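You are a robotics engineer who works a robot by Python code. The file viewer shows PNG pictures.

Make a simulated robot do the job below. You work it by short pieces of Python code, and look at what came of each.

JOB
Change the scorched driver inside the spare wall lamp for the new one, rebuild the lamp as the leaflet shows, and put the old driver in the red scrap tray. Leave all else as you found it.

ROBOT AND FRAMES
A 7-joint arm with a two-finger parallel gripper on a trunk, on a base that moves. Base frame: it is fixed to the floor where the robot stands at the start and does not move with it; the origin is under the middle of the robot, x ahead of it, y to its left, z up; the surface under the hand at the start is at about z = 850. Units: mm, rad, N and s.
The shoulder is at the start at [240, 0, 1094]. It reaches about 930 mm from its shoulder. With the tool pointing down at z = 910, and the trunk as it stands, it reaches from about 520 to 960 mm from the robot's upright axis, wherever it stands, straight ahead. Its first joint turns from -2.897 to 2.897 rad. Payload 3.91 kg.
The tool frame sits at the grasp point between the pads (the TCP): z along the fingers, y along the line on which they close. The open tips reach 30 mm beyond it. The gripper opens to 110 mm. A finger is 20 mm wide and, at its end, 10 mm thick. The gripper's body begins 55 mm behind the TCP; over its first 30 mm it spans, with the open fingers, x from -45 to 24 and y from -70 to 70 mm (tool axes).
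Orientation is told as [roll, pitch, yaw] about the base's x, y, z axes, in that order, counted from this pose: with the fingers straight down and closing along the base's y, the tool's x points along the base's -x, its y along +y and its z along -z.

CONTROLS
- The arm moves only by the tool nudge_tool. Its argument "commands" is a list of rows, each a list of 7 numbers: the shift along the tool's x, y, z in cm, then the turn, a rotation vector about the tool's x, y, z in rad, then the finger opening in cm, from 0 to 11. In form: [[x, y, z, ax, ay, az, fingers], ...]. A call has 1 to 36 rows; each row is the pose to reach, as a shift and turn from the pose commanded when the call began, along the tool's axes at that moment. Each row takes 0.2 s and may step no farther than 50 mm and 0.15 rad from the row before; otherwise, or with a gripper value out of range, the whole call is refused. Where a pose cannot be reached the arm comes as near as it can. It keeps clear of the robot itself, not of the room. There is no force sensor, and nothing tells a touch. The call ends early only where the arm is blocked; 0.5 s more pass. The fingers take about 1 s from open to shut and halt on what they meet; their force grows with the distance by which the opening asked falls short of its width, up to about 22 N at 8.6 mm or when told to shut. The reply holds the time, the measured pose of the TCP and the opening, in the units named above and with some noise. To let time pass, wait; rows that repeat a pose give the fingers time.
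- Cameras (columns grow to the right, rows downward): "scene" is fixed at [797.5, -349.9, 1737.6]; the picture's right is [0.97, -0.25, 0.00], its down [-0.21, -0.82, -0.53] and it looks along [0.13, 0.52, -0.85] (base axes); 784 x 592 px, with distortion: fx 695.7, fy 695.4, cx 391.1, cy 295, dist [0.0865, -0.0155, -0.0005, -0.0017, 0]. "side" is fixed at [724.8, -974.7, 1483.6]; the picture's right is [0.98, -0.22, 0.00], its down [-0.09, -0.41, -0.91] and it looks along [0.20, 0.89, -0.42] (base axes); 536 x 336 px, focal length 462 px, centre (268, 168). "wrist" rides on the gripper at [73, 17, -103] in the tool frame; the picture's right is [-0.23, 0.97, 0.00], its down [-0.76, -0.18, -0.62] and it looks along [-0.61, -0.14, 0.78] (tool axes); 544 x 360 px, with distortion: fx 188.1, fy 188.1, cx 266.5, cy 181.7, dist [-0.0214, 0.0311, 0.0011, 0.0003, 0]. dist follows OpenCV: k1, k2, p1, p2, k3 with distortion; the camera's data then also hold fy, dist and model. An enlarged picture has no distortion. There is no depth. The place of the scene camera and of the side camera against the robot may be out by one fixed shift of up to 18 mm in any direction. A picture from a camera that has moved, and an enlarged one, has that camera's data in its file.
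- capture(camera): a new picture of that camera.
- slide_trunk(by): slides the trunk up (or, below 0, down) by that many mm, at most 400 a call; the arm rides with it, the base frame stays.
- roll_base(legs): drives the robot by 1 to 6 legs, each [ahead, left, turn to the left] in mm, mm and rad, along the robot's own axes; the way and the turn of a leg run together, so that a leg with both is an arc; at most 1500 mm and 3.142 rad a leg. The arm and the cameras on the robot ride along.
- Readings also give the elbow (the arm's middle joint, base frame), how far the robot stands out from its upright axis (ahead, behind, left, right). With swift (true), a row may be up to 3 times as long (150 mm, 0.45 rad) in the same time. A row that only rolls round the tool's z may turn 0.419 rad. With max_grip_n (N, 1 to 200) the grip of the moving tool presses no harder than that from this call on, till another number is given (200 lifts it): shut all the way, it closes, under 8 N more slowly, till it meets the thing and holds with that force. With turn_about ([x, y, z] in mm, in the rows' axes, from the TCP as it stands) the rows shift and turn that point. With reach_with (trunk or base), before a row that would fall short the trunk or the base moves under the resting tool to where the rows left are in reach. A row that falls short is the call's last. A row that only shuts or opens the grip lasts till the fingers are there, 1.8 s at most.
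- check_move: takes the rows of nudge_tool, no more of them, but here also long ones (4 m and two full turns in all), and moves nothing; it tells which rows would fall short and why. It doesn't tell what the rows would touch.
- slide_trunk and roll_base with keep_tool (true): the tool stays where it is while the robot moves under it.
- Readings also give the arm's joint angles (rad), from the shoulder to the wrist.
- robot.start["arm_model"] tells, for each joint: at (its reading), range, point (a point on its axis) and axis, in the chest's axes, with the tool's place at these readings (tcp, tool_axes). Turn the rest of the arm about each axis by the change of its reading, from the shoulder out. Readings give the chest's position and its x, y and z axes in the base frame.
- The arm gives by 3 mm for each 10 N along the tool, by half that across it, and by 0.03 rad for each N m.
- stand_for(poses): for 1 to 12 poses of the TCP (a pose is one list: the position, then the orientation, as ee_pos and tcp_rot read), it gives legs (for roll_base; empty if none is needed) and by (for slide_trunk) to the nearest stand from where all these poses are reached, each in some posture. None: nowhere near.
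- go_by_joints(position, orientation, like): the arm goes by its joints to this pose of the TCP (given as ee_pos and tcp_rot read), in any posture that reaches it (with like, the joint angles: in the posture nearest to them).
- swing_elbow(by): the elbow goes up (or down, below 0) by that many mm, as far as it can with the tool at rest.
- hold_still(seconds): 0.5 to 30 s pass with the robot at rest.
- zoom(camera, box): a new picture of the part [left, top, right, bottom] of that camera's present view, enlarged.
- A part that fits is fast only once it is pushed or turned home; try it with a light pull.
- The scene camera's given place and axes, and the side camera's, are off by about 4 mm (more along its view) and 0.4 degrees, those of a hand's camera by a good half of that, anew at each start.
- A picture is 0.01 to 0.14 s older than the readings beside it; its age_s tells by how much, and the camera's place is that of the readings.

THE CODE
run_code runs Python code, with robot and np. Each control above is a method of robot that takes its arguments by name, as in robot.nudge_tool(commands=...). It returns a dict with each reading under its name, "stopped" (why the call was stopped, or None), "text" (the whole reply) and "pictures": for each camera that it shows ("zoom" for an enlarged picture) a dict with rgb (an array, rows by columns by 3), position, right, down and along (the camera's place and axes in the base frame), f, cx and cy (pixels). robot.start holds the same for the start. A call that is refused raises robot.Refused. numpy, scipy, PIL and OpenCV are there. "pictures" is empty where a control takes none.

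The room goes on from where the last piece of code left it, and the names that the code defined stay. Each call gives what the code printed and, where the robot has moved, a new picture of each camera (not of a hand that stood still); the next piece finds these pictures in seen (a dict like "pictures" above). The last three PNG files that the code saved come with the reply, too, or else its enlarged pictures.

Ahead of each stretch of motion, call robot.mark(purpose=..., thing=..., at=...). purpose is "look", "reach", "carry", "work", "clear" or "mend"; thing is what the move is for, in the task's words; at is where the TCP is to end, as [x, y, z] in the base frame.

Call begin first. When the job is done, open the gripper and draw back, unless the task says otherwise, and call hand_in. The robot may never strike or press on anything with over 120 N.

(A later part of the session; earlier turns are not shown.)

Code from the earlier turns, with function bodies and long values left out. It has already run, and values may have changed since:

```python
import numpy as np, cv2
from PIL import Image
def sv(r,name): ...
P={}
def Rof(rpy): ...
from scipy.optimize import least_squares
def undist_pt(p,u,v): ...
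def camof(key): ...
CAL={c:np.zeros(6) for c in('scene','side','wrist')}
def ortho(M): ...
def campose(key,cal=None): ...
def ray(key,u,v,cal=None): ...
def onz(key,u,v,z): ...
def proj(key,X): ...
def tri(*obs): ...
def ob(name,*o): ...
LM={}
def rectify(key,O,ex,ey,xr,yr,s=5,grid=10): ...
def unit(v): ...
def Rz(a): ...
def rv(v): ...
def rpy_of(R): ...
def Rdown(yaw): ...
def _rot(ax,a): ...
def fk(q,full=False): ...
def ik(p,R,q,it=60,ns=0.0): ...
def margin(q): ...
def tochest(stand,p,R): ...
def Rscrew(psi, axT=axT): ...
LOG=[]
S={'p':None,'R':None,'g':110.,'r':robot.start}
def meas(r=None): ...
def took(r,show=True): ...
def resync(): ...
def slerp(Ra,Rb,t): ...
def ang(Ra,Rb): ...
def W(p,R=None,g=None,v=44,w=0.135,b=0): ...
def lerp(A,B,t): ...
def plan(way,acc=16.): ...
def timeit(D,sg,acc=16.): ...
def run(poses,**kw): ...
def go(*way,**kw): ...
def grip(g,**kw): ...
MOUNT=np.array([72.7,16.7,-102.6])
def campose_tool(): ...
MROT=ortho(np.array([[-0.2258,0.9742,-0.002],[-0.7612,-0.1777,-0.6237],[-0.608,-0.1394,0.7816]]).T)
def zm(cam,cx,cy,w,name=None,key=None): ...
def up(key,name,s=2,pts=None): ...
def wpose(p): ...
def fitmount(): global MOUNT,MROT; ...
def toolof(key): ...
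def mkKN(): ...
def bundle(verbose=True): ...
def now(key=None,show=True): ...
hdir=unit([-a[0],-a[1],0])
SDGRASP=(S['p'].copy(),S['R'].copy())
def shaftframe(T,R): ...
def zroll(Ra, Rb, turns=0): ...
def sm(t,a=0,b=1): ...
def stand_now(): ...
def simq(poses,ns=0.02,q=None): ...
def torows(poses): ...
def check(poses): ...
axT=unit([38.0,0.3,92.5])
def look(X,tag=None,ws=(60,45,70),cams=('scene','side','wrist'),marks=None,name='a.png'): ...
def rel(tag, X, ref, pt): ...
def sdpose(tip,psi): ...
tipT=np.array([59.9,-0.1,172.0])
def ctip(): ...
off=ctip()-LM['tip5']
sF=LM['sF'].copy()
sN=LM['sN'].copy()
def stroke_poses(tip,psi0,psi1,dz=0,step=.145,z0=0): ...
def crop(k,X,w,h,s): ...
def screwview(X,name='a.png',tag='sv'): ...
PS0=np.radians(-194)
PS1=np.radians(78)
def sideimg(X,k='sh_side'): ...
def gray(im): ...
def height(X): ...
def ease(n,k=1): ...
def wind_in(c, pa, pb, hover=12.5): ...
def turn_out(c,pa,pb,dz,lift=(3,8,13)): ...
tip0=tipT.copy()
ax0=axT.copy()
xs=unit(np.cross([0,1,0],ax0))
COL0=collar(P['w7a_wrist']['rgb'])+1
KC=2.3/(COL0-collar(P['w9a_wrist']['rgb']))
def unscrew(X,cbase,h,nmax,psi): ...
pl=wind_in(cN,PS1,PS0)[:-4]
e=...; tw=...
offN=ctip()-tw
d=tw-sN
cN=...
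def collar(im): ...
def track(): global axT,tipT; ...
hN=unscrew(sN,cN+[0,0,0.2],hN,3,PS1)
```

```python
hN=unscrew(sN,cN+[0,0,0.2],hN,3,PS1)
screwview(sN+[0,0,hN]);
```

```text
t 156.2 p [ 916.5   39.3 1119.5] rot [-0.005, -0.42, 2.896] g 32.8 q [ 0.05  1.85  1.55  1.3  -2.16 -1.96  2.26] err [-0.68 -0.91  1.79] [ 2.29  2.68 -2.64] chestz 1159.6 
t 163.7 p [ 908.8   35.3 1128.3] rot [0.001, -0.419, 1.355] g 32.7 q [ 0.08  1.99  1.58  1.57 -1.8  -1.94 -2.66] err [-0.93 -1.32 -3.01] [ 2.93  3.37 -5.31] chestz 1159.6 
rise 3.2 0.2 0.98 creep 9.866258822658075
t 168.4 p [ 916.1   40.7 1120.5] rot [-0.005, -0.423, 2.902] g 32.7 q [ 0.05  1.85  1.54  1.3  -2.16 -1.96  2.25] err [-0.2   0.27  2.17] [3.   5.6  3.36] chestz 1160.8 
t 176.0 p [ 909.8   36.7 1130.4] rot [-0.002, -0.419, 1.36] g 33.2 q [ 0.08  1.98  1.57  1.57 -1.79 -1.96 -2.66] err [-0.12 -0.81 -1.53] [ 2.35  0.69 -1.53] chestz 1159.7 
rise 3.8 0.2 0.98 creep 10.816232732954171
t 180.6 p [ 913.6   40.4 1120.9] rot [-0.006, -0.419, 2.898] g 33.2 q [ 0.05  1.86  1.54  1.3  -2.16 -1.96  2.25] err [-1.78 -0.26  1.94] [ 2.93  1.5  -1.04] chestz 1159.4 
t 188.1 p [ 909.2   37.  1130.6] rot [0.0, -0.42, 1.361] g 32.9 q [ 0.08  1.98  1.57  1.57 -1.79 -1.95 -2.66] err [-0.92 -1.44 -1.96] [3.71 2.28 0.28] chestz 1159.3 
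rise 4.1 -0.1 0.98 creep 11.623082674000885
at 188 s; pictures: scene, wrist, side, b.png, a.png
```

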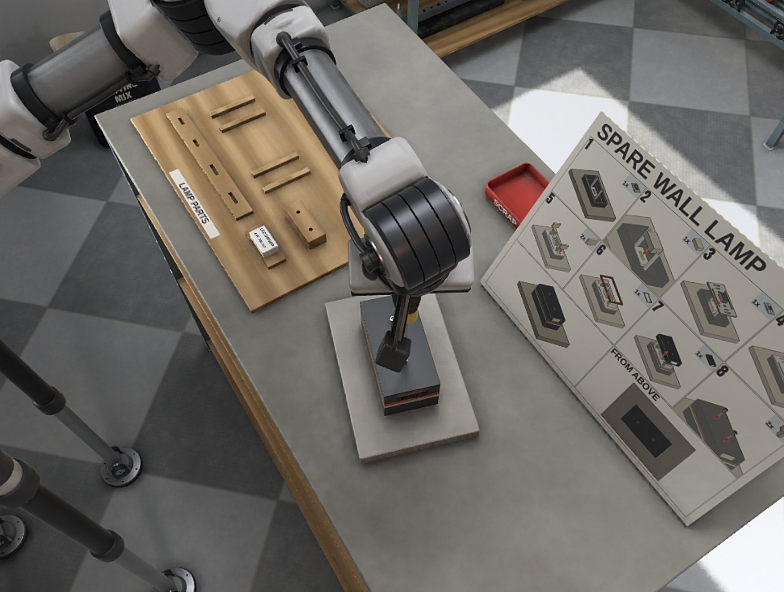

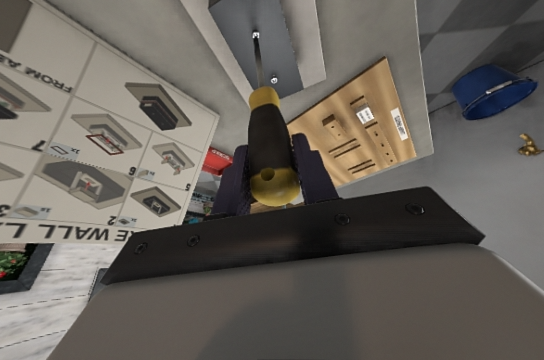

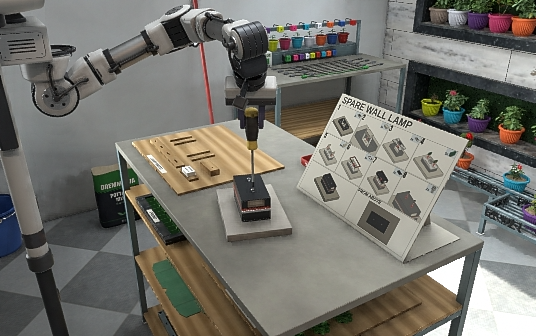

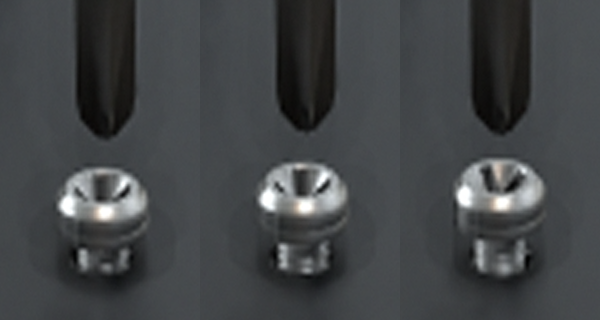

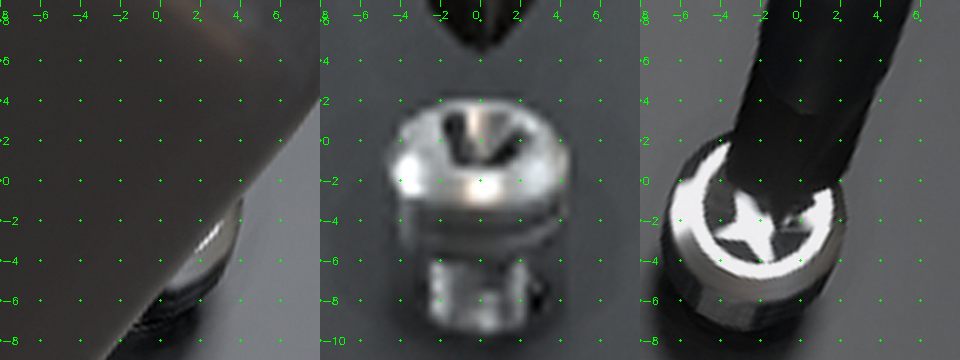

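```python
def Rpitch(th):
    z=hdir*np.cos(th)+np.array([0,0,-np.sin(th)]);x=hdir*np.sin(th)+np.array([0,0,np.cos(th)]);return np.array([x,np.cross(z,x),z]).T
def swing(p1,R1,prof,turns=None,v=44,w=.135):
    f,ro=zroll(S['R'],R1,turns or 0);p0=S['p'].copy();D=[]
    for t in np.linspace(0,1,1200):
        dp,ts,tr=prof(t,p0,p1);D.append((dp,f(ts,tr)))
    return timeit(D,[(v,w,S['g'])]*len(D)),ro
Rd=Rpitch(np.radians(26.5));pd=SDGRASP[0]+[-4,-1,22]
def prof(t,p0,p1):
    s=sm(t,.06,.92)
    return p0+(p1-p0)*[s,s,sm(t,.3,1)]+[0,0,25*sm(t,0,.14)*(1-sm(t,.3,1))],sm(t,.08,.85),sm(t,.05,.8)
pl,ro=swing(pd,Rd,prof);print(len(pl),ro)
Q=simq(pl,ns=.1)
for (p,R,g),q in list(zip(pl,Q))[::2]: print(p,p+R@tipT,q)
r=robot.check_move(commands=torows(pl));print(r['text'])
if 'every row' in r['text']:
    robot.mark(purpose='carry',thing='screwdriver back to the parts board',at=SDGRASP[0].tolist())
    run(pl)
    T,R=now('wrist11')
    zm('scene',378,140,130,'a.png','sd11_scene');zm('side',252,140,89,'b.png','sd11_side');zm('wrist',262,115,270,'c.png','w11a_wrist')
```

```text
18 -0.6690209147887856
[ 910.12   38.44 1140.05] [911.43  41.48 958.21] [ 0.08  2.03  1.6   1.56 -1.84 -1.92 -2.64  0.01]
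[ 913.83   82.15 1157.56] [925.78  62.04 977.2 ] [-0.12  2.04  1.48  1.67 -1.84 -1.84 -2.68  0.  ]
[ 919.65  150.63 1156.48] [946.9   89.76 987.28] [-0.42  1.93  1.31  1.84 -1.8  -1.7  -2.69  0.  ]
[ 925.48  219.25 1139.74] [965.14 121.12 991.85] [-0.67  1.76  1.22  1.94 -1.78 -1.55 -2.64  0.  ]
[ 931.44  289.33 1109.25] [980.36 159.87 991.25] [-0.88  1.55  1.21  1.95 -1.8  -1.44 -2.5   0.  ]
[ 937.58  361.61 1067.91] [992.42 208.74 986.07] [-1.03  1.35  1.23  1.84 -1.88 -1.39 -2.28  0.  ]
[ 943.5   431.29 1019.36] [1000.71  264.82  973.63] [-1.09  1.2   1.24  1.63 -2.   -1.43 -2.04  0.  ]
[948.96 495.6  963.9 ] [1005.43  323.54  947.08] [-1.06  1.12  1.24  1.32 -2.11 -1.53 -1.79  0.  ]
[951.72 527.97 915.19] [1007.38  355.22  903.64] [-1.01  1.1   1.25  1.11 -2.12 -1.59 -1.62  0.  ]
every row is in reach
t 192.1 p [951.4 528.3 907.7] rot [0.002, 1.1, 1.885] g 32.9 q [-1.    1.05  1.17  1.11 -2.04 -1.62 -1.64] err [-0.32  0.33  0.01] [7.61 3.4  1.25] chestz 1159.5 
now [950.09 527.88 907.64] err [-1.62 -0.09 -0.06] [7.98 3.59 2.39]
at 192 s; pictures: scene, wrist, side, a.png, b.png, c.png
```

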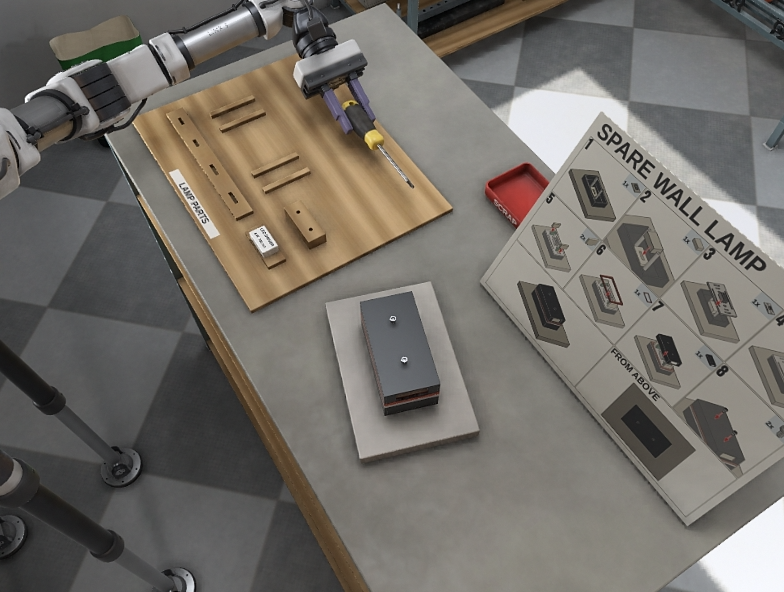

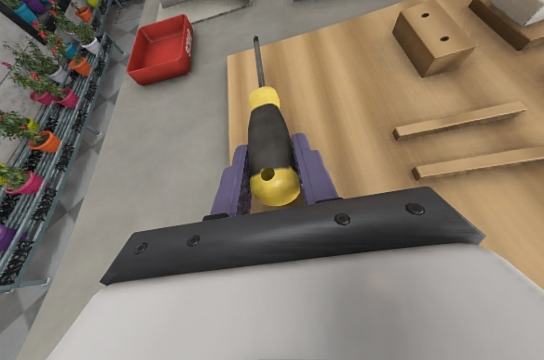

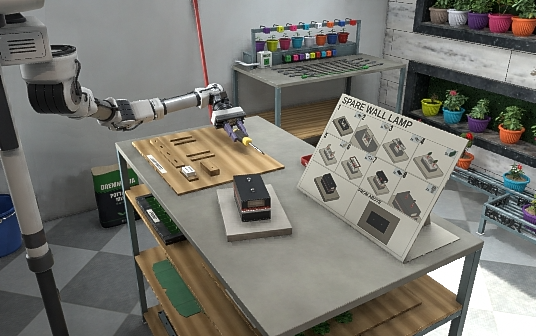

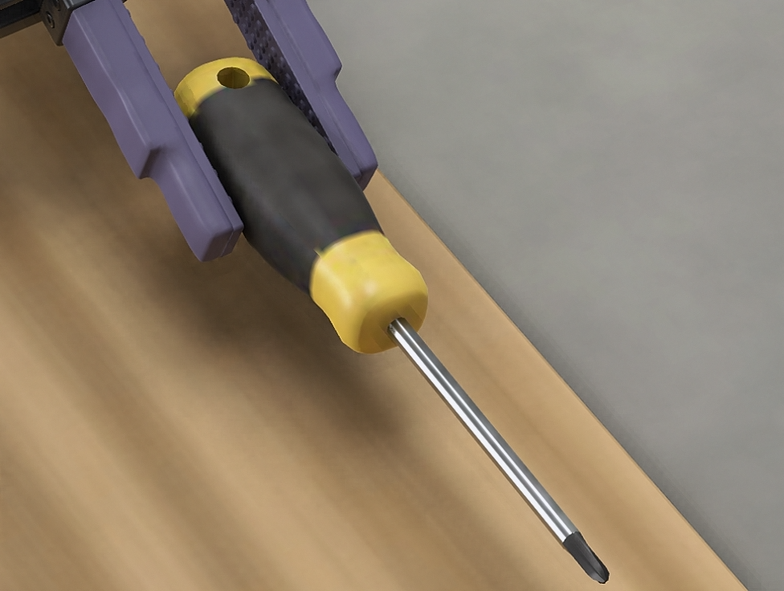

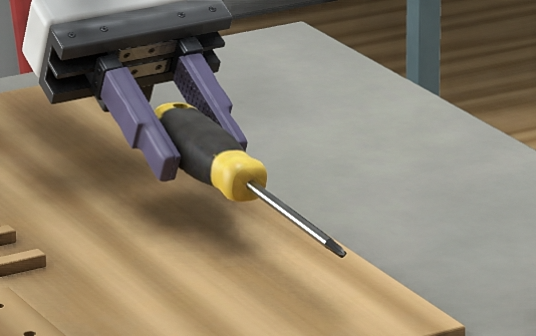

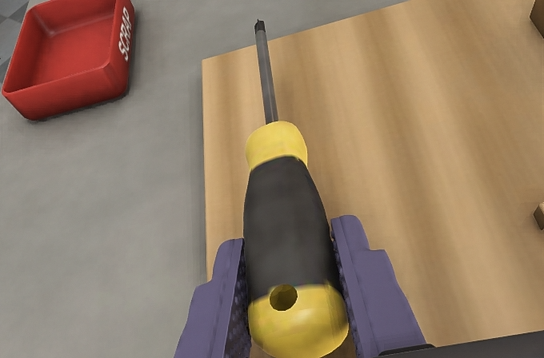

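```python
print(S['r']['elbow'])
f0=dict(tip=tri(('sd_scene',592,550),('sd_side',310,242)),sh=tri(('sd_scene',390,294),('sd_side',217,168)),hole=tri(('sd_scene',235,46),('sd_side',149,86)))
f1=dict(tip=tri(('sd11_scene',604,579),('sd11_side',345,255)),sh=tri(('sd11_scene',397,323),('sd11_side',250,184)),hole=tri(('sd11_scene',233,77),('sd11_side',180,106)))
for k in f0: print(k,f0[k],f1[k],f1[k][0]-f0[k][0])
print('cmd shift',S['p']-SDGRASP[0])
print('corner height now vs grasp',(S['p']+S['R']@[-10,0,30])[2]-(SDGRASP[0]+SDGRASP[1]@[-10,0,30])[2])
print('box height now vs grasp',(S['p']+S['R']@[-45,0,-55])[2],(SDGRASP[0]+SDGRASP[1]@[-45,0,-55])[2])
```

```text
[559.0, 556.3, 990.2]
tip (array([1012.02,  356.9 ,  863.91]), [0.2, 0.2]) (array([1010.3 ,  352.86,  893.38]), [0.46, 0.46]) [-1.72 -4.04 29.47]
sh (array([980.11, 454.77, 869.83]), [0.12, 0.12]) (array([977.83, 449.58, 898.97]), [0.13, 0.13]) [-2.29 -5.19 29.15]
hole (array([955.94, 539.69, 889.44]), [0.21, 0.21]) (array([952.34, 534.08, 916.84]), [0.16, 0.16]) [-3.59 -5.61 27.4 ]
cmd shift [-4. -1. 22.]
corner height now vs grasp 21.40634771327302
box height now vs grasp 891.9627151325253 868.1540356626662
at 192 s; pictures: none, as the robot has not moved
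```

```python
Rd2=Rpitch(np.radians(28))
ftc=S['p']+S['R']@[-10,0,30]+[0,0,-23]
pd2=ftc-Rd2@[-10,0,30]
robot.mark(purpose='carry',thing='screwdriver back to the parts board',at=pd2.tolist())
pl=plan([W(pd2,Rd2,v=8)]);pl+=[(pd2,Rd2,40.)]
run(pl)
zm('scene',378,150,130,'a.png','sd12_scene');zm('side',252,145,89,'b.png','sd12_side');
```

```text
t 193.6 p [951.2 526.6 884.1] rot [-0.006, 1.078, 1.881] g 40.7 q [-0.99  1.03  1.18  1.08 -2.   -1.61 -1.6 ] err [-0.7  -0.81 -1.17] [ 4.77 -1.44  4.33] chestz 1159.5
at 194 s; pictures: scene, wrist, side, a.png, b.png
```

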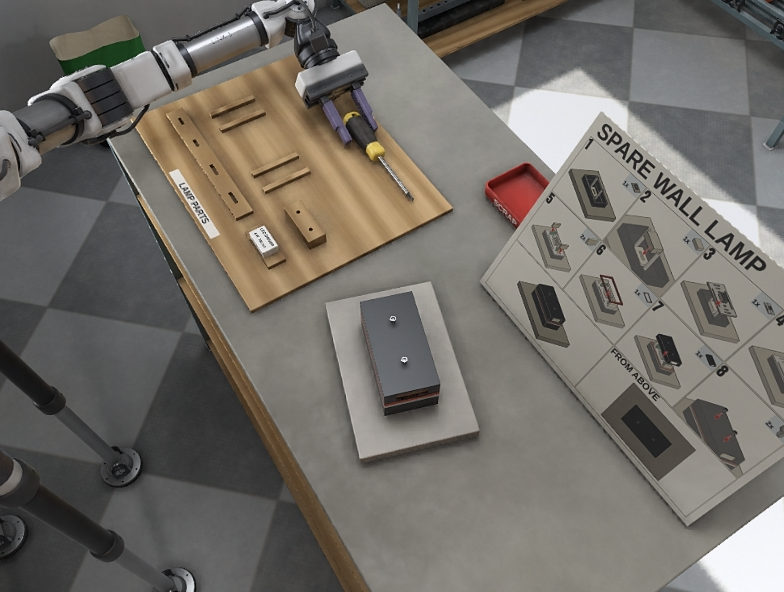

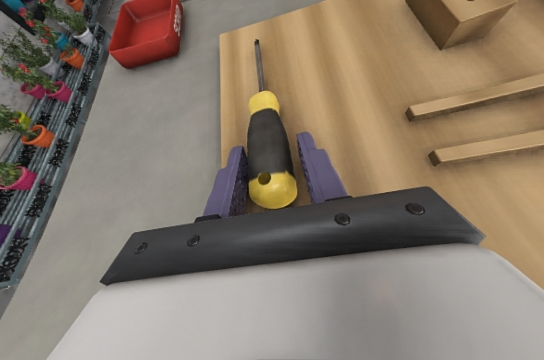

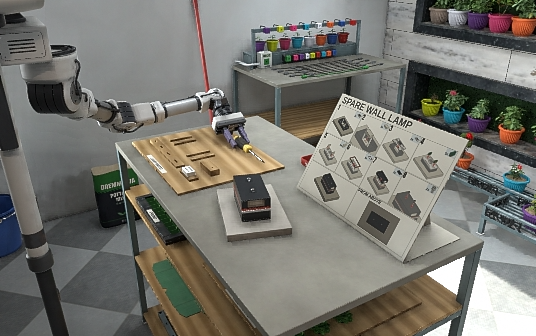

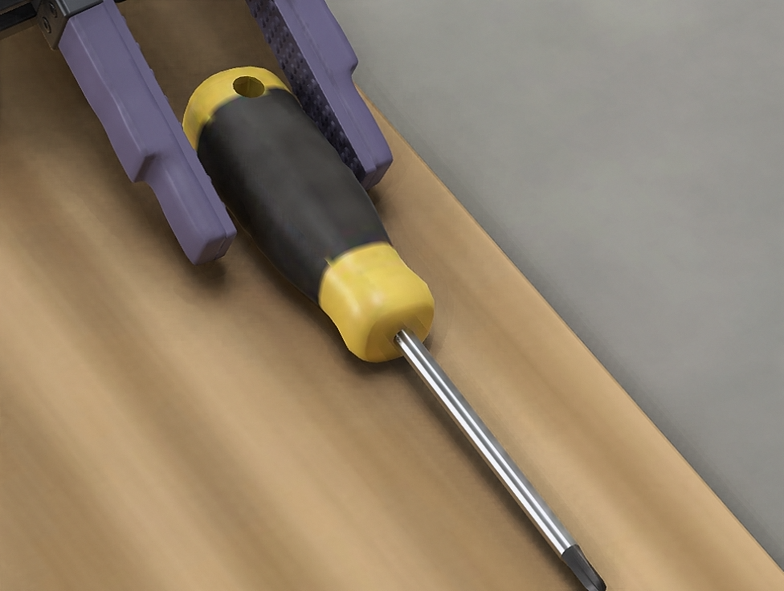

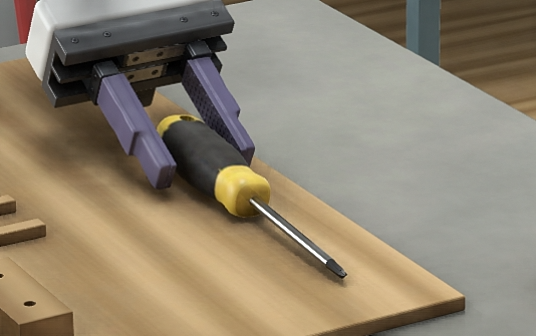

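```python
RL=Rdown(-np.pi/2-0.012)
E0=np.array([0.8,-0.8,-2.0])     # actual minus commanded, near the lamp
hv=np.array([sF[0]+.2,sF[1]-.4,981])-E0
def prof(t,p0,p1):
    s=sm(t,.1,.92)
    return p0+(p1-p0)*[s,s,0]+[0,0,(p1[2]+25-p0[2])*(1-(1-min(t/.45,1))**2)-25*sm(t,.78,1)],sm(t,.1,.8),sm(t,.12,.92)
f,ro=zroll(S['R'],RL);pl,ro=swing(hv,RL,prof,turns=0 if ro>0 else 1,w=.14);print(len(pl),ro)
pl=[(p,R,40. if i<6 else 24.) for i,(p,R,g) in enumerate(pl)]
Q=simq(pl,ns=.1)
for (p,R,g),q in list(zip(pl,Q))[::3]: print(p,p+R@[0,0,30],q)
r=robot.check_move(commands=torows(pl));print(r['text'])
if 'every row' in r['text']:
    robot.mark(purpose='reach',thing='far screw',at=(hv-[0,0,18]).tolist())
    run(pl)
    T,R=now('wrist13')
    tips=[S['p']+E0+S['R']@[x,y,30] for x in(-10,10) for y in(-13,13)]
    look(sF+[0,0,10],'h8',ws=(70,50,110),marks=[sF+[0,0,4]]+tips)
```

```text
31 3.464758780013949
[951.9  527.41 892.99] [960.01 502.19 878.9 ] [-0.99  1.05  1.19  1.09 -2.02 -1.61 -1.61  0.  ]
[949.76 504.59 974.67] [957.51 480.51 958.55] [-1.04  1.15  1.2   1.32 -2.05 -1.58 -1.69  0.  ]
[945.19 455.73 996.87] [952.02 434.47 976.84] [-1.06  1.2   1.24  1.54 -1.95 -1.52 -1.51  0.  ]
[ 940.77  408.54 1005.56] [946.59 390.44 982.36] [-1.04  1.27  1.28  1.7  -1.86 -1.48 -1.31  0.  ]
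[ 936.4   361.88 1008.  ] [941.13 347.18 982.28] [-0.98  1.34  1.32  1.81 -1.78 -1.47 -1.1   0.  ]
[ 932.05  315.41 1008.  ] [935.64 304.24 980.39] [-0.89  1.42  1.37  1.89 -1.72 -1.48 -0.89  0.  ]
[ 927.7   268.95 1008.  ] [930.17 261.29 979.1 ] [-0.78  1.51  1.41  1.93 -1.68 -1.5  -0.66  0.  ]
[ 923.34  222.33 1008.  ] [924.73 218.   978.35] [-0.64  1.59  1.45  1.93 -1.67 -1.53 -0.41  0.  ]
[ 918.94  175.33 1008.  ] [919.42 173.83 978.04] [-0.49  1.65  1.49  1.9  -1.68 -1.57 -0.13  0.  ]
[ 914.47  127.58 1007.2 ] [914.47 127.58 977.2 ] [-0.35  1.68  1.52  1.86 -1.69 -1.59  0.18  0.  ]
[912.3  104.43 983.  ] [912.3  104.43 953.  ] [-0.3   1.66  1.56  1.85 -1.66 -1.55  0.34  0.  ]
every row is in reach
t 200.2 p [911.9 105.2 981.2] rot [-0.005, 0.01, -1.581] g 24.5 q [-0.29  1.51  1.44  1.85 -1.55 -1.72  0.33] err [-0.4   0.77 -1.8 ] [10.05  4.89  1.82] chestz 1150.6 
now [912.69 105.99 981.25] err [ 0.39  1.56 -1.75] [ 7.26  2.96 -0.61]
at 200 s; pictures: scene, wrist, side, a.png, b.png, c.png
```

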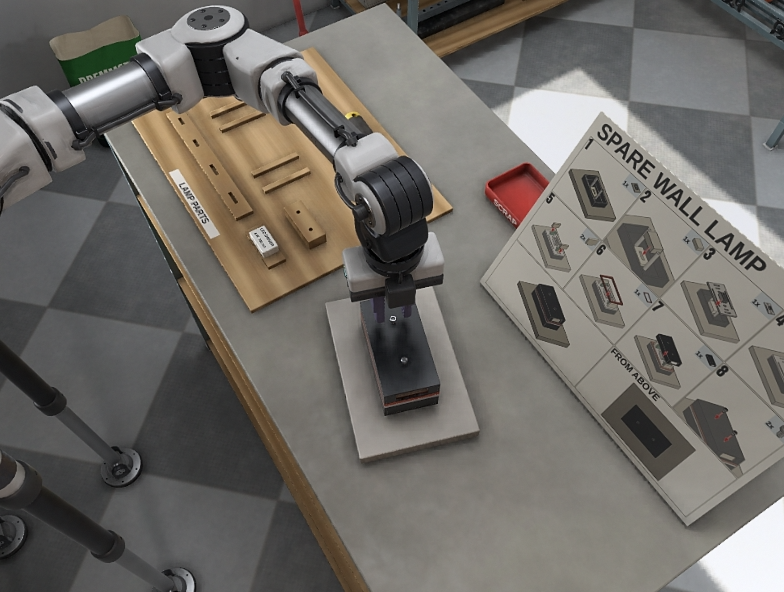

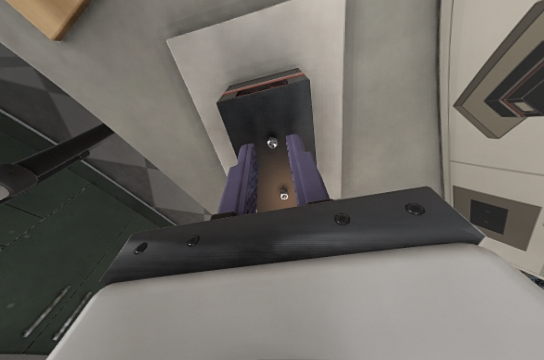

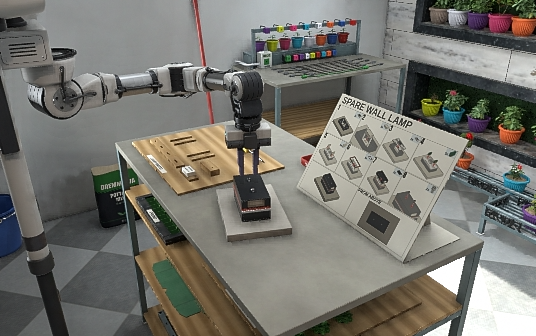

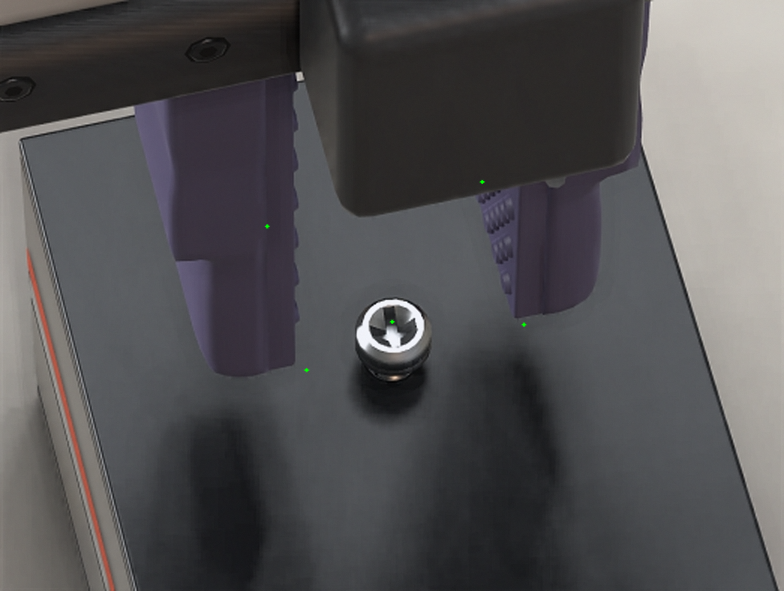

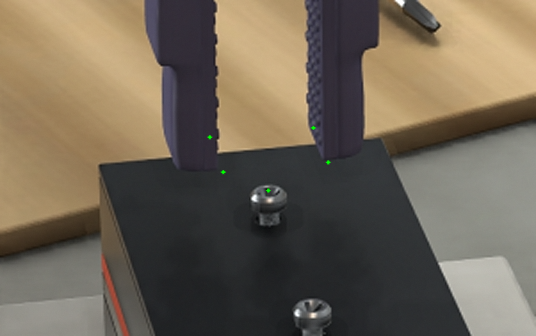

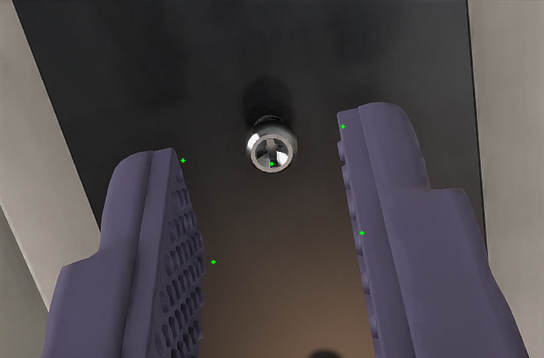

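```python
def wcam_in_tool():
    c=CAL['wrist'];return MOUNT+MROT@c[:3],MROT@rv(c[3:])
def wproj(k,Xt):
    o,M=wcam_in_tool();c=(np.asarray(Xt,float)-o)@M;p=P[k];return np.stack([p['cx']+p['f']*c[...,0]/c[...,2],p['cy']+p['f']*c[...,1]/c[...,2]],-1)
def wray(k,u,v):
    o,M=wcam_in_tool();n=undist_pt(P[k],u,v);return o,unit(M@[n[0],n[1],1])
ROFF=np.array([4.5,1.5,0.5])*1e-3
def toolfit(obs,show=True):
    def res(x):
        T=S['p']+x[:3];R=rv(x[3:]*1e-3)@S['R'];r=[]
        for k,u,v,X in obs:
            if camof(k)=='wrist':
                Xt=R.T@(np.asarray(X,float)-T);d=np.linalg.norm(Xt-MOUNT);r+=list((wproj(k,Xt)-[u,v])*d/P[k]['f']/.25)
            else:
                Xw=T+R@np.asarray(X,float);d=np.linalg.norm(Xw-P[k]['position']);r+=list((proj(k,Xw)-[u,v])*d/P[k]['f']/.25)
        return np.r_[r,(x[:3]-[0,-.5,-1.8])/3,(x[3:]-ROFF*1e3)/3]
    s=least_squares(res,np.zeros(6));T=S['p']+s.x[:3];R=rv(s.x[3:]*1e-3)@S['R']
    if show: print('fit err',s.x[:3],s.x[3:],'tip err',T+R@[0,0,30]-S['p']-S['R']@[0,0,30],'res',(s.fun[:-6]*.25).round(1))
    return T,R
for y in(13.2,-13.2):print(wproj('h8z_wrist',[9.6,y,29.7]))
def FT(x,s,g): return [9.6*x,s*(g/2+1),29.7]
g=24.4
scF=np.array([sF[0]+.2,sF[1]-.4,sF[2]+4])
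print(tri(('h8z_scene',394,324),('h8z_side',269,191)),scF)
T,R=toolfit([('h8z_scene',294,365,FT(-1,-1,g)),('h8z_scene',515,318,FT(-1,1,g)),('h8z_side',217.5,169,FT(-1,-1,g)),('h8z_side',324,158,FT(-1,1,g)),('h8z_wrist',272,153,scF)])
print(S['R']@[0,1,0])
```

```text
[338.48 115.48]
[174.2  150.78]
(array([913.1 , 103.66, 939.54]), [0.01, 0.01]) [913.1  103.63 939.66]
fit err [-0.18 -0.61 -1.67] [4.52 0.73 0.75] tip err [-0.2  -0.48 -1.67] res [ 0.1 -0.1  0.  -0.  -0.  -0.1 -0.   0.2  0.1 -0.1]
[ 1.   -0.01 -0.  ]
at 200 s; pictures: none, as the robot has not moved
```

```python
E=np.array([-0.2,-0.6,-1.7])
def C(ftip,R):
    # commanded pose that puts the finger tips' centre at ftip with true orientation R
    return np.asarray(ftip,float)-R@[0,0,30]-E,rv(-ROFF)@R
def ftip(): return S['p']+E+rv(ROFF)@S['R']@[0,0,30]
ZC=931.15
print(LM['holeF'],LM['holeN'])
tg=np.array([913.1,103.65,ZC+1.5])
robot.mark(purpose='reach',thing='far screw',at=C(tg,RL)[0].tolist())
pl=plan([W(*C(tg,RL),v=10)]);pl+=[(*pl[-1][:2],0.)]
run(pl,max_grip_n=10)
look(scF,'h9',ws=(70,40,110),cams=('side',))
```

```text
[826.12 361.64 877.78] [838.69 323.68 877.75]
t 202.5 p [911.6 103.8 962.3] rot [0.0, -0.007, -1.582] g 7.9 q [-0.29  1.48  1.46  1.85 -1.52 -1.7   0.34] err [-1.7  -0.45 -2.05] [-2.5   1.58  1.29] chestz 1150.6
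at 203 s; pictures: scene, wrist, side, b.png
```

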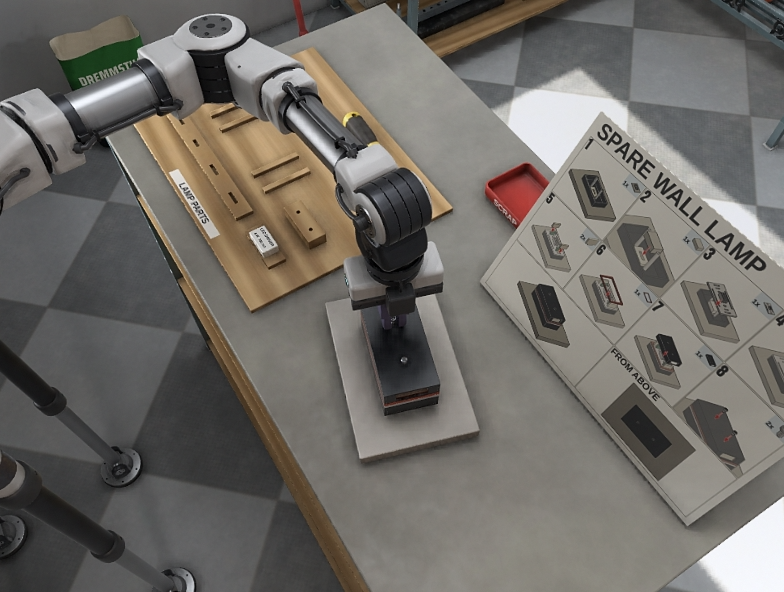

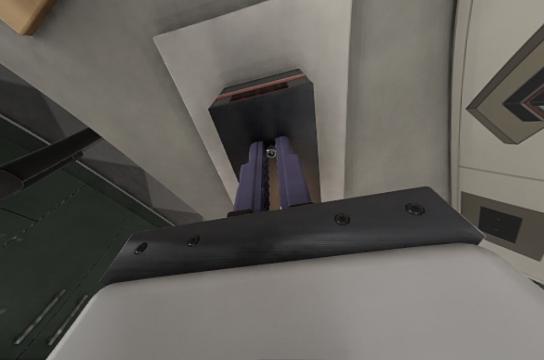

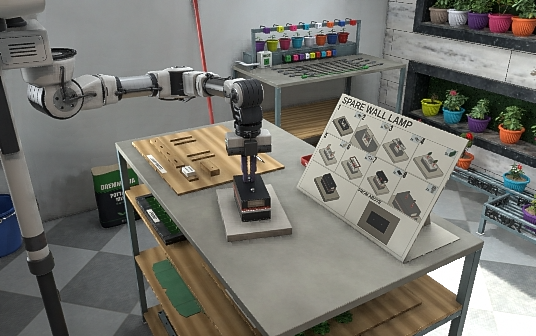

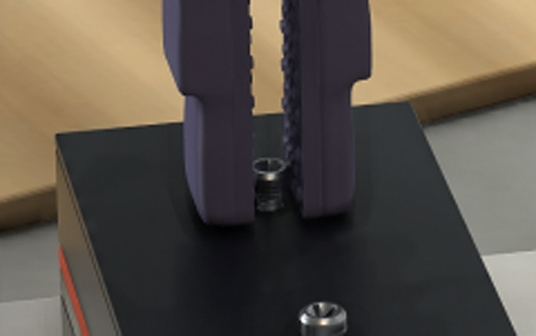

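```python
def carry(tgt,R,zs,hover,up=8,vup=5,g=None,b=25,vdn=14):
    # finger tips: straight up by `up` slowly, on to height zs, across, down to tgt+hover
    f0=ftip();R0_=rv(ROFF)@S['R'];tgt=np.asarray(tgt,float)
    way=[]
    if up: way.append(W(*C(f0+[0,0,up],R0_),v=vup))
    a_=np.array([f0[0],f0[1],max(zs,f0[2]+up+.5)]);b_=np.array([tgt[0],tgt[1],max(zs,tgt[2]+hover+.5)])
    way.append(W(*C(a_,R0_),v=30,b=(min(b,a_[2]-f0[2]-up),b)))
    way.append(W(*C(b_,R),g=g,b=(b,min(b,b_[2]-tgt[2]-hover))))
    way.append(W(*C(tgt+[0,0,hover],R),v=30))
    return plan(way)
hF_=LM['holeF'].copy();hN_=LM['holeN'].copy()
pl=carry(hF_,RL,958,13)
print(len(pl));print(np.array([p+R@[0,0,30] for p,R,g in pl]))
robot.mark(purpose='carry',thing='far screw to the screw block',at=C(hF_+[0,0,1],RL)[0].tolist())
run(pl)
T,R=now('wrist14')
look(hF_+[0,0,8],'h10',ws=(50,36,70),marks=[hF_,ftip(),ftip()-[0,0,6]])
```

```text
13
[[913.34 104.11 938.13]
 [913.34 104.13 943.03]
 [911.51 109.56 955.  ]
 [902.72 135.63 959.7 ]
 [889.73 174.17 959.7 ]
 [876.29 214.02 959.7 ]
 [862.86 253.87 959.7 ]
 [849.42 293.72 959.7 ]
 [836.29 332.69 959.7 ]
 [827.47 358.85 949.8 ]
 [826.37 362.11 921.7 ]
 [826.37 362.11 899.8 ]
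 [826.37 362.11 892.48]]
t 205.5 p [824.2 362.1 920.8] rot [0.0, -0.005, -1.582] g 7.9 q [-1.06  1.45  1.56  2.2  -1.48 -1.65  0.76] err [-2.12 -0.14 -1.68] [-0.5   1.56  1.29] chestz 1142.8 
now [824.93 362.63 922.14] err [-1.39  0.39 -0.34] [1.9  0.7  2.23]
at 205 s; pictures: scene, wrist, side, a.png, b.png, c.png
```

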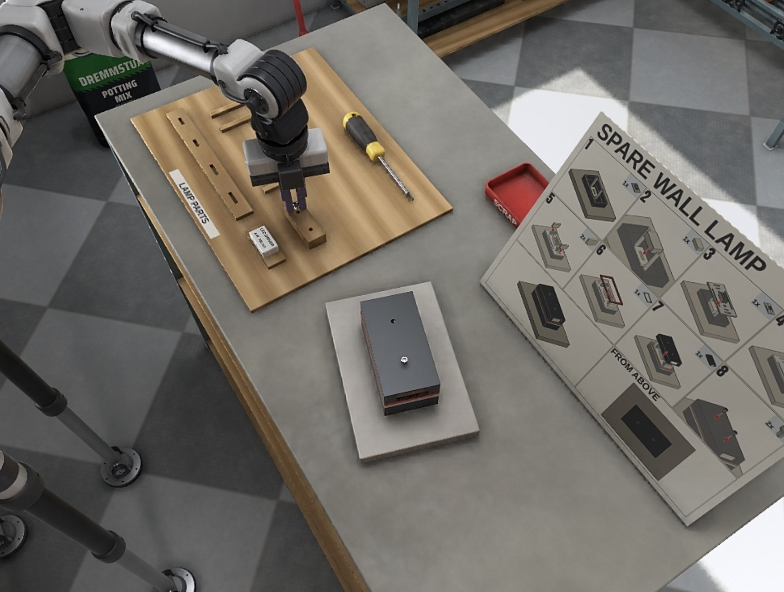

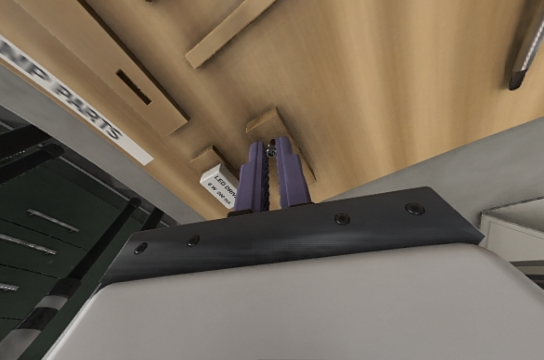

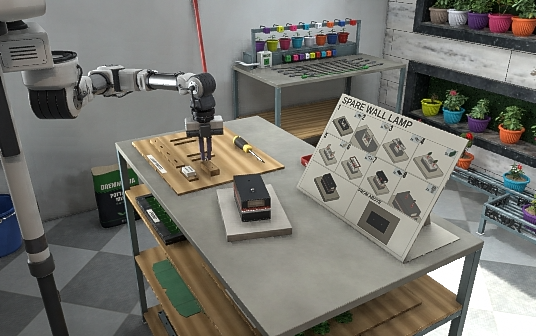

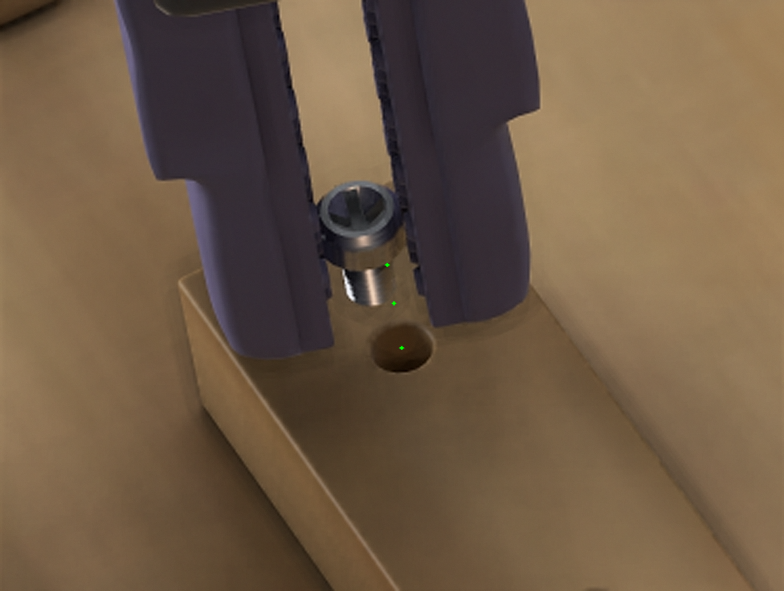

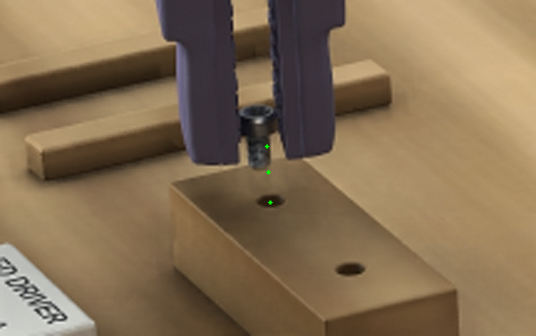

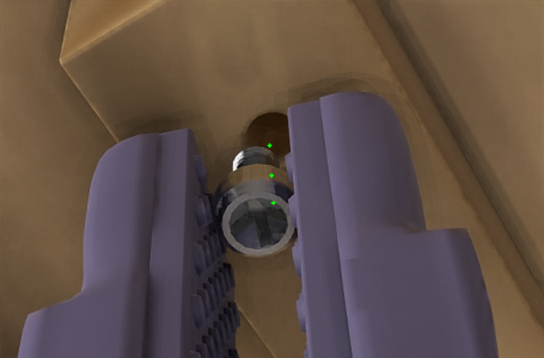

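```python
ref=dict(scene=(402.5,347),side=(270.5,201.5),wrist=(272,136))
t1,e1=rel('h10',hF_,ref,dict(scene=(368.5,289),side=(259.5,165),wrist=(254.5,166)))
t2,e2=rel('h10',hF_,ref,dict(scene=(356,206),side=(257,112),wrist=(258,222)))
print(t1-hF_,e1,t2-hF_,e2)
g=7.9
T,R=toolfit([('h10z_scene',333,346,FT(-1,-1,g)),('h10z_scene',434,327,FT(-1,1,g)),('h10z_side',240,163,FT(-1,-1,g)),('h10z_side',287,159,FT(-1,1,g)),('h10z_wrist',272,136,hF_)])
print(R.T@(t1-T),R.T@(t2-T))
```

```text
[-1.99  1.19  8.23] [0.3, 0.24, 0.07] [-1.8   1.49 20.47] [0.32, 0.29, 0.09]
fit err [-1.88 -0.94 -0.91] [4.42 1.66 0.58] tip err [-1.93 -0.81 -0.91] res [ 0.3  0.   0.1  0.1 -0.2 -0.1 -0.2 -0.1 -0.   0.1]
[ 1.53 -0.32 35.56] [ 1.83 -0.14 23.32]
at 205 s; pictures: none, as the robot has not moved
```

```python
def shift(d,v=6,g=None,**kw): return go(W(S['p']+np.asarray(d,float),S['R'],v=v,g=g),**kw)
shift([2.0,-1.2,-6.7])
look(hF_+[0,0,8],'h11',ws=(50,36,70),marks=[hF_])
```

```text
t 206.1 p [826.7 360.7 912.2] rot [0.0, -0.005, -1.582] g 7.9 q [-1.06  1.44  1.57  2.19 -1.47 -1.64  0.77] err [-1.62 -0.34 -3.58] [-0.5   1.56  1.29] chestz 1142.7
at 206 s; pictures: scene, wrist, side, a.png, b.png, c.png
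```

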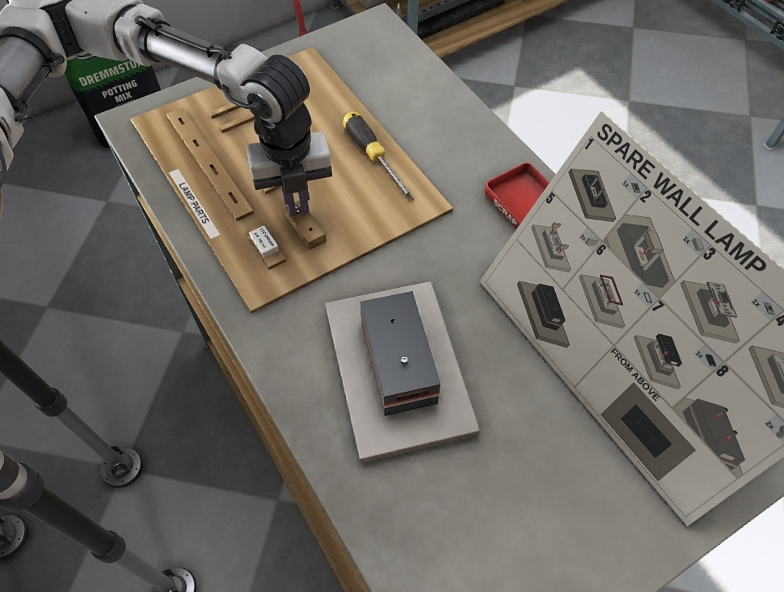

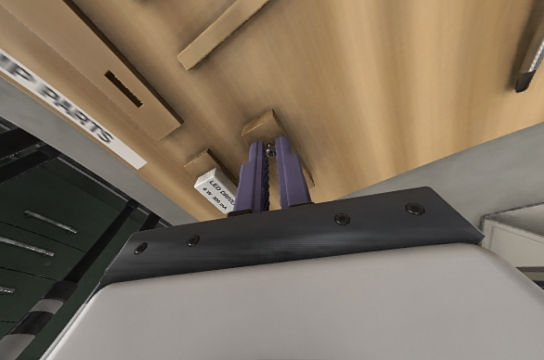

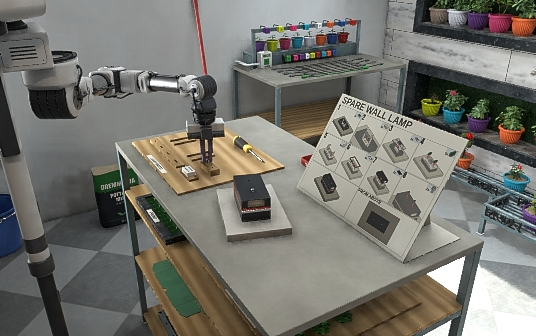

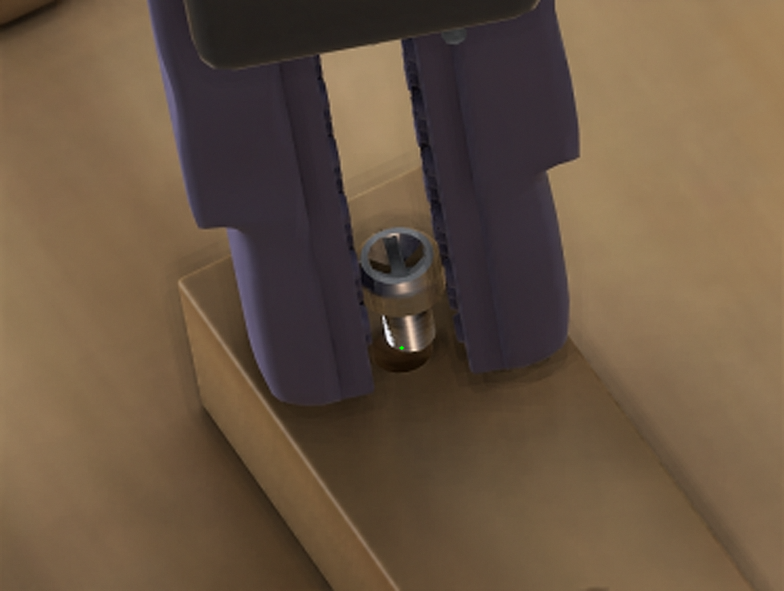

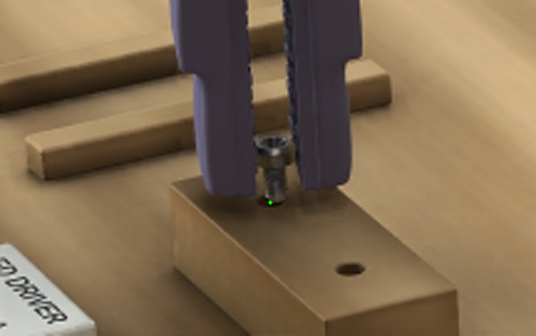

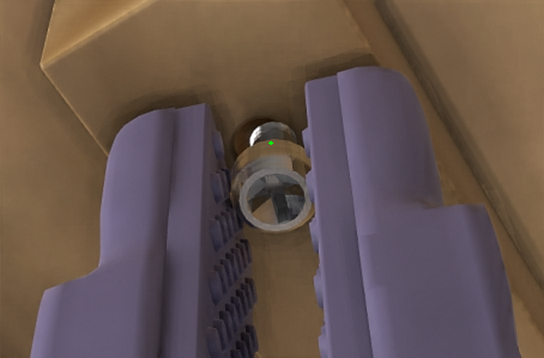

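```python
ref=dict(scene=(402.5,347),side=(270.5,201.5),wrist=(258,142))
t1b,e1=rel('h11',hF_,ref,dict(scene=(409,336),side=(275.5,195),wrist=(271,142)))
t2b,e2=rel('h11',hF_,ref,dict(scene=(396,254),side=(273,142),wrist=(274,199)))
print(t1b-hF_,e1,t2b-hF_,e2,'moved',t1b-t1,t2b-t2)
for i in(-2,-1): print(LOG[i][6].round(4).tolist(),LOG[i][7])
def fkworld(i):
    L=LOG[i];p,R=fk(L[6]);Rc=ortho(L[8].T);return L[7]+Rc@p,Rc@R
for i in range(len(LOG)-12,len(LOG)):
    p,R=fkworld(i);print(LOG[i][0],p-LOG[i][1],LOG[i][3]-LOG[i][1],LOG[i][7])
```

```text
[1.15 0.29 1.2 ] [0.32, 0.06, 0.31] [ 1.25  0.56 13.49] [0.27, 0.08, 0.2] moved [ 3.14 -0.9  -7.03] [ 3.05 -0.93 -6.97]
[-1.065, 1.45, 1.559, 2.197, -1.484, -1.648, 0.764] [ 352.9  226.6 1142.8]
[-1.058, 1.442, 1.573, 2.189, -1.466, -1.641, 0.766] [ 352.9  226.6 1142.7]
156.2 [ 0.02 -1.17  0.54] [-0.68 -0.91  1.79] [ 353.5  225.7 1159.6]
163.7 [-1.63 -1.86 -1.94] [-0.93 -1.32 -3.01] [ 352.3  226.1 1159.6]
168.4 [-0.41 -1.04  2.87] [-0.2   0.27  2.17] [ 353.   225.6 1160.8]
176.0 [ 0.39 -0.19 -1.73] [-0.12 -0.81 -1.53] [ 354.2  226.5 1159.7]
180.6 [-0.75 -1.9   2.61] [-1.78 -0.26  1.94] [ 353.2  226.2 1159.4]
188.1 [-1.01 -1.01 -0.94] [-0.92 -1.44 -1.96] [ 353.5  227.1 1159.3]
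192.1 [-0.78 -0.38  1.16] [-0.32  0.33  0.01] [ 353.4  227.1 1159.5]
193.6 [-0.08  0.56  0.51] [-0.7  -0.81 -1.17] [ 353.4  227.1 1159.5]
200.2 [-0.47 -0.19 -1.59] [-0.4   0.77 -1.8 ] [ 353.5  225.6 1150.6]
202.5 [-0.92 -1.68 -1.29] [-1.7  -0.45 -2.05] [ 353.4  225.5 1150.6]
205.5 [-3.14  0.18 -2.  ] [-2.12 -0.14 -1.68] [ 352.9  226.6 1142.8]
206.1 [-2.27  0.59 -1.97] [-1.62 -0.34 -3.58] [ 352.9  226.6 1142.7]
at 206 s; pictures: none, as the robot has not moved
```

```python
def imshift(k1,k2,box):
    x0,y0,x1,y1=box;a_=gray(P[k1]['rgb'])[y0:y1,x0:x1];b_=gray(P[k2]['rgb'])
    m=cv2.matchTemplate(b_,a_,cv2.TM_CCOEFF_NORMED);_,sc,_,(x,y)=cv2.minMaxLoc(m)
    def sub(a,b,c): return (a-c)/(2*(a-2*b+c)) if a-2*b+c!=0 else 0
    dx=sub(*m[y,x-1:x+2]) if 0<x<m.shape[1]-1 else 0;dy=sub(*m[y-1:y+2,x]) if 0<y<m.shape[0]-1 else 0
    return np.array([x+dx-x0,y+dy-y0]),round(sc,2)
u,v=proj('scene0',hF_+[0,0,8]);zm('scene',u,v,50,None,'t_scene')
print(imshift('h11z_scene','t_scene',(340,210,460,320)))
```

```text
(array([-0., -0.], dtype=float32), 1.0)
at 206 s; pictures: 235_zoom.png
```

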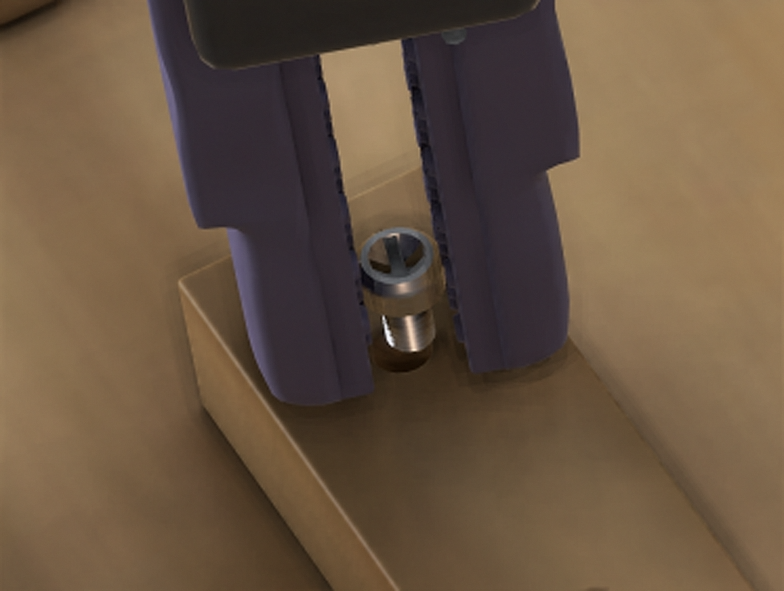

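```python
p0=S['p'].copy()
run([(p0+[-1.1,-.3,z],S['R'],0.) for z in(0,-1,-3,-5,-5.8)])
look(hF_+[0,0,8],'h12',ws=(50,36,70),cams=('scene','side'),marks=[hF_])
print(imshift('h11z_scene','h12z_scene',(360,220,440,300)))
```

```text
t 207.4 p [825.  359.6 910.3] rot [0.0, -0.007, -1.582] g 7.9 q [-1.06  1.44  1.58  2.19 -1.45 -1.64  0.76] err [-2.22 -1.14  0.32] [-2.5   1.58  1.29] chestz 1142.7 
(array([-4.45, 41.04], dtype=float32), 0.93)
at 207 s; pictures: scene, wrist, side, a.png, b.png
```

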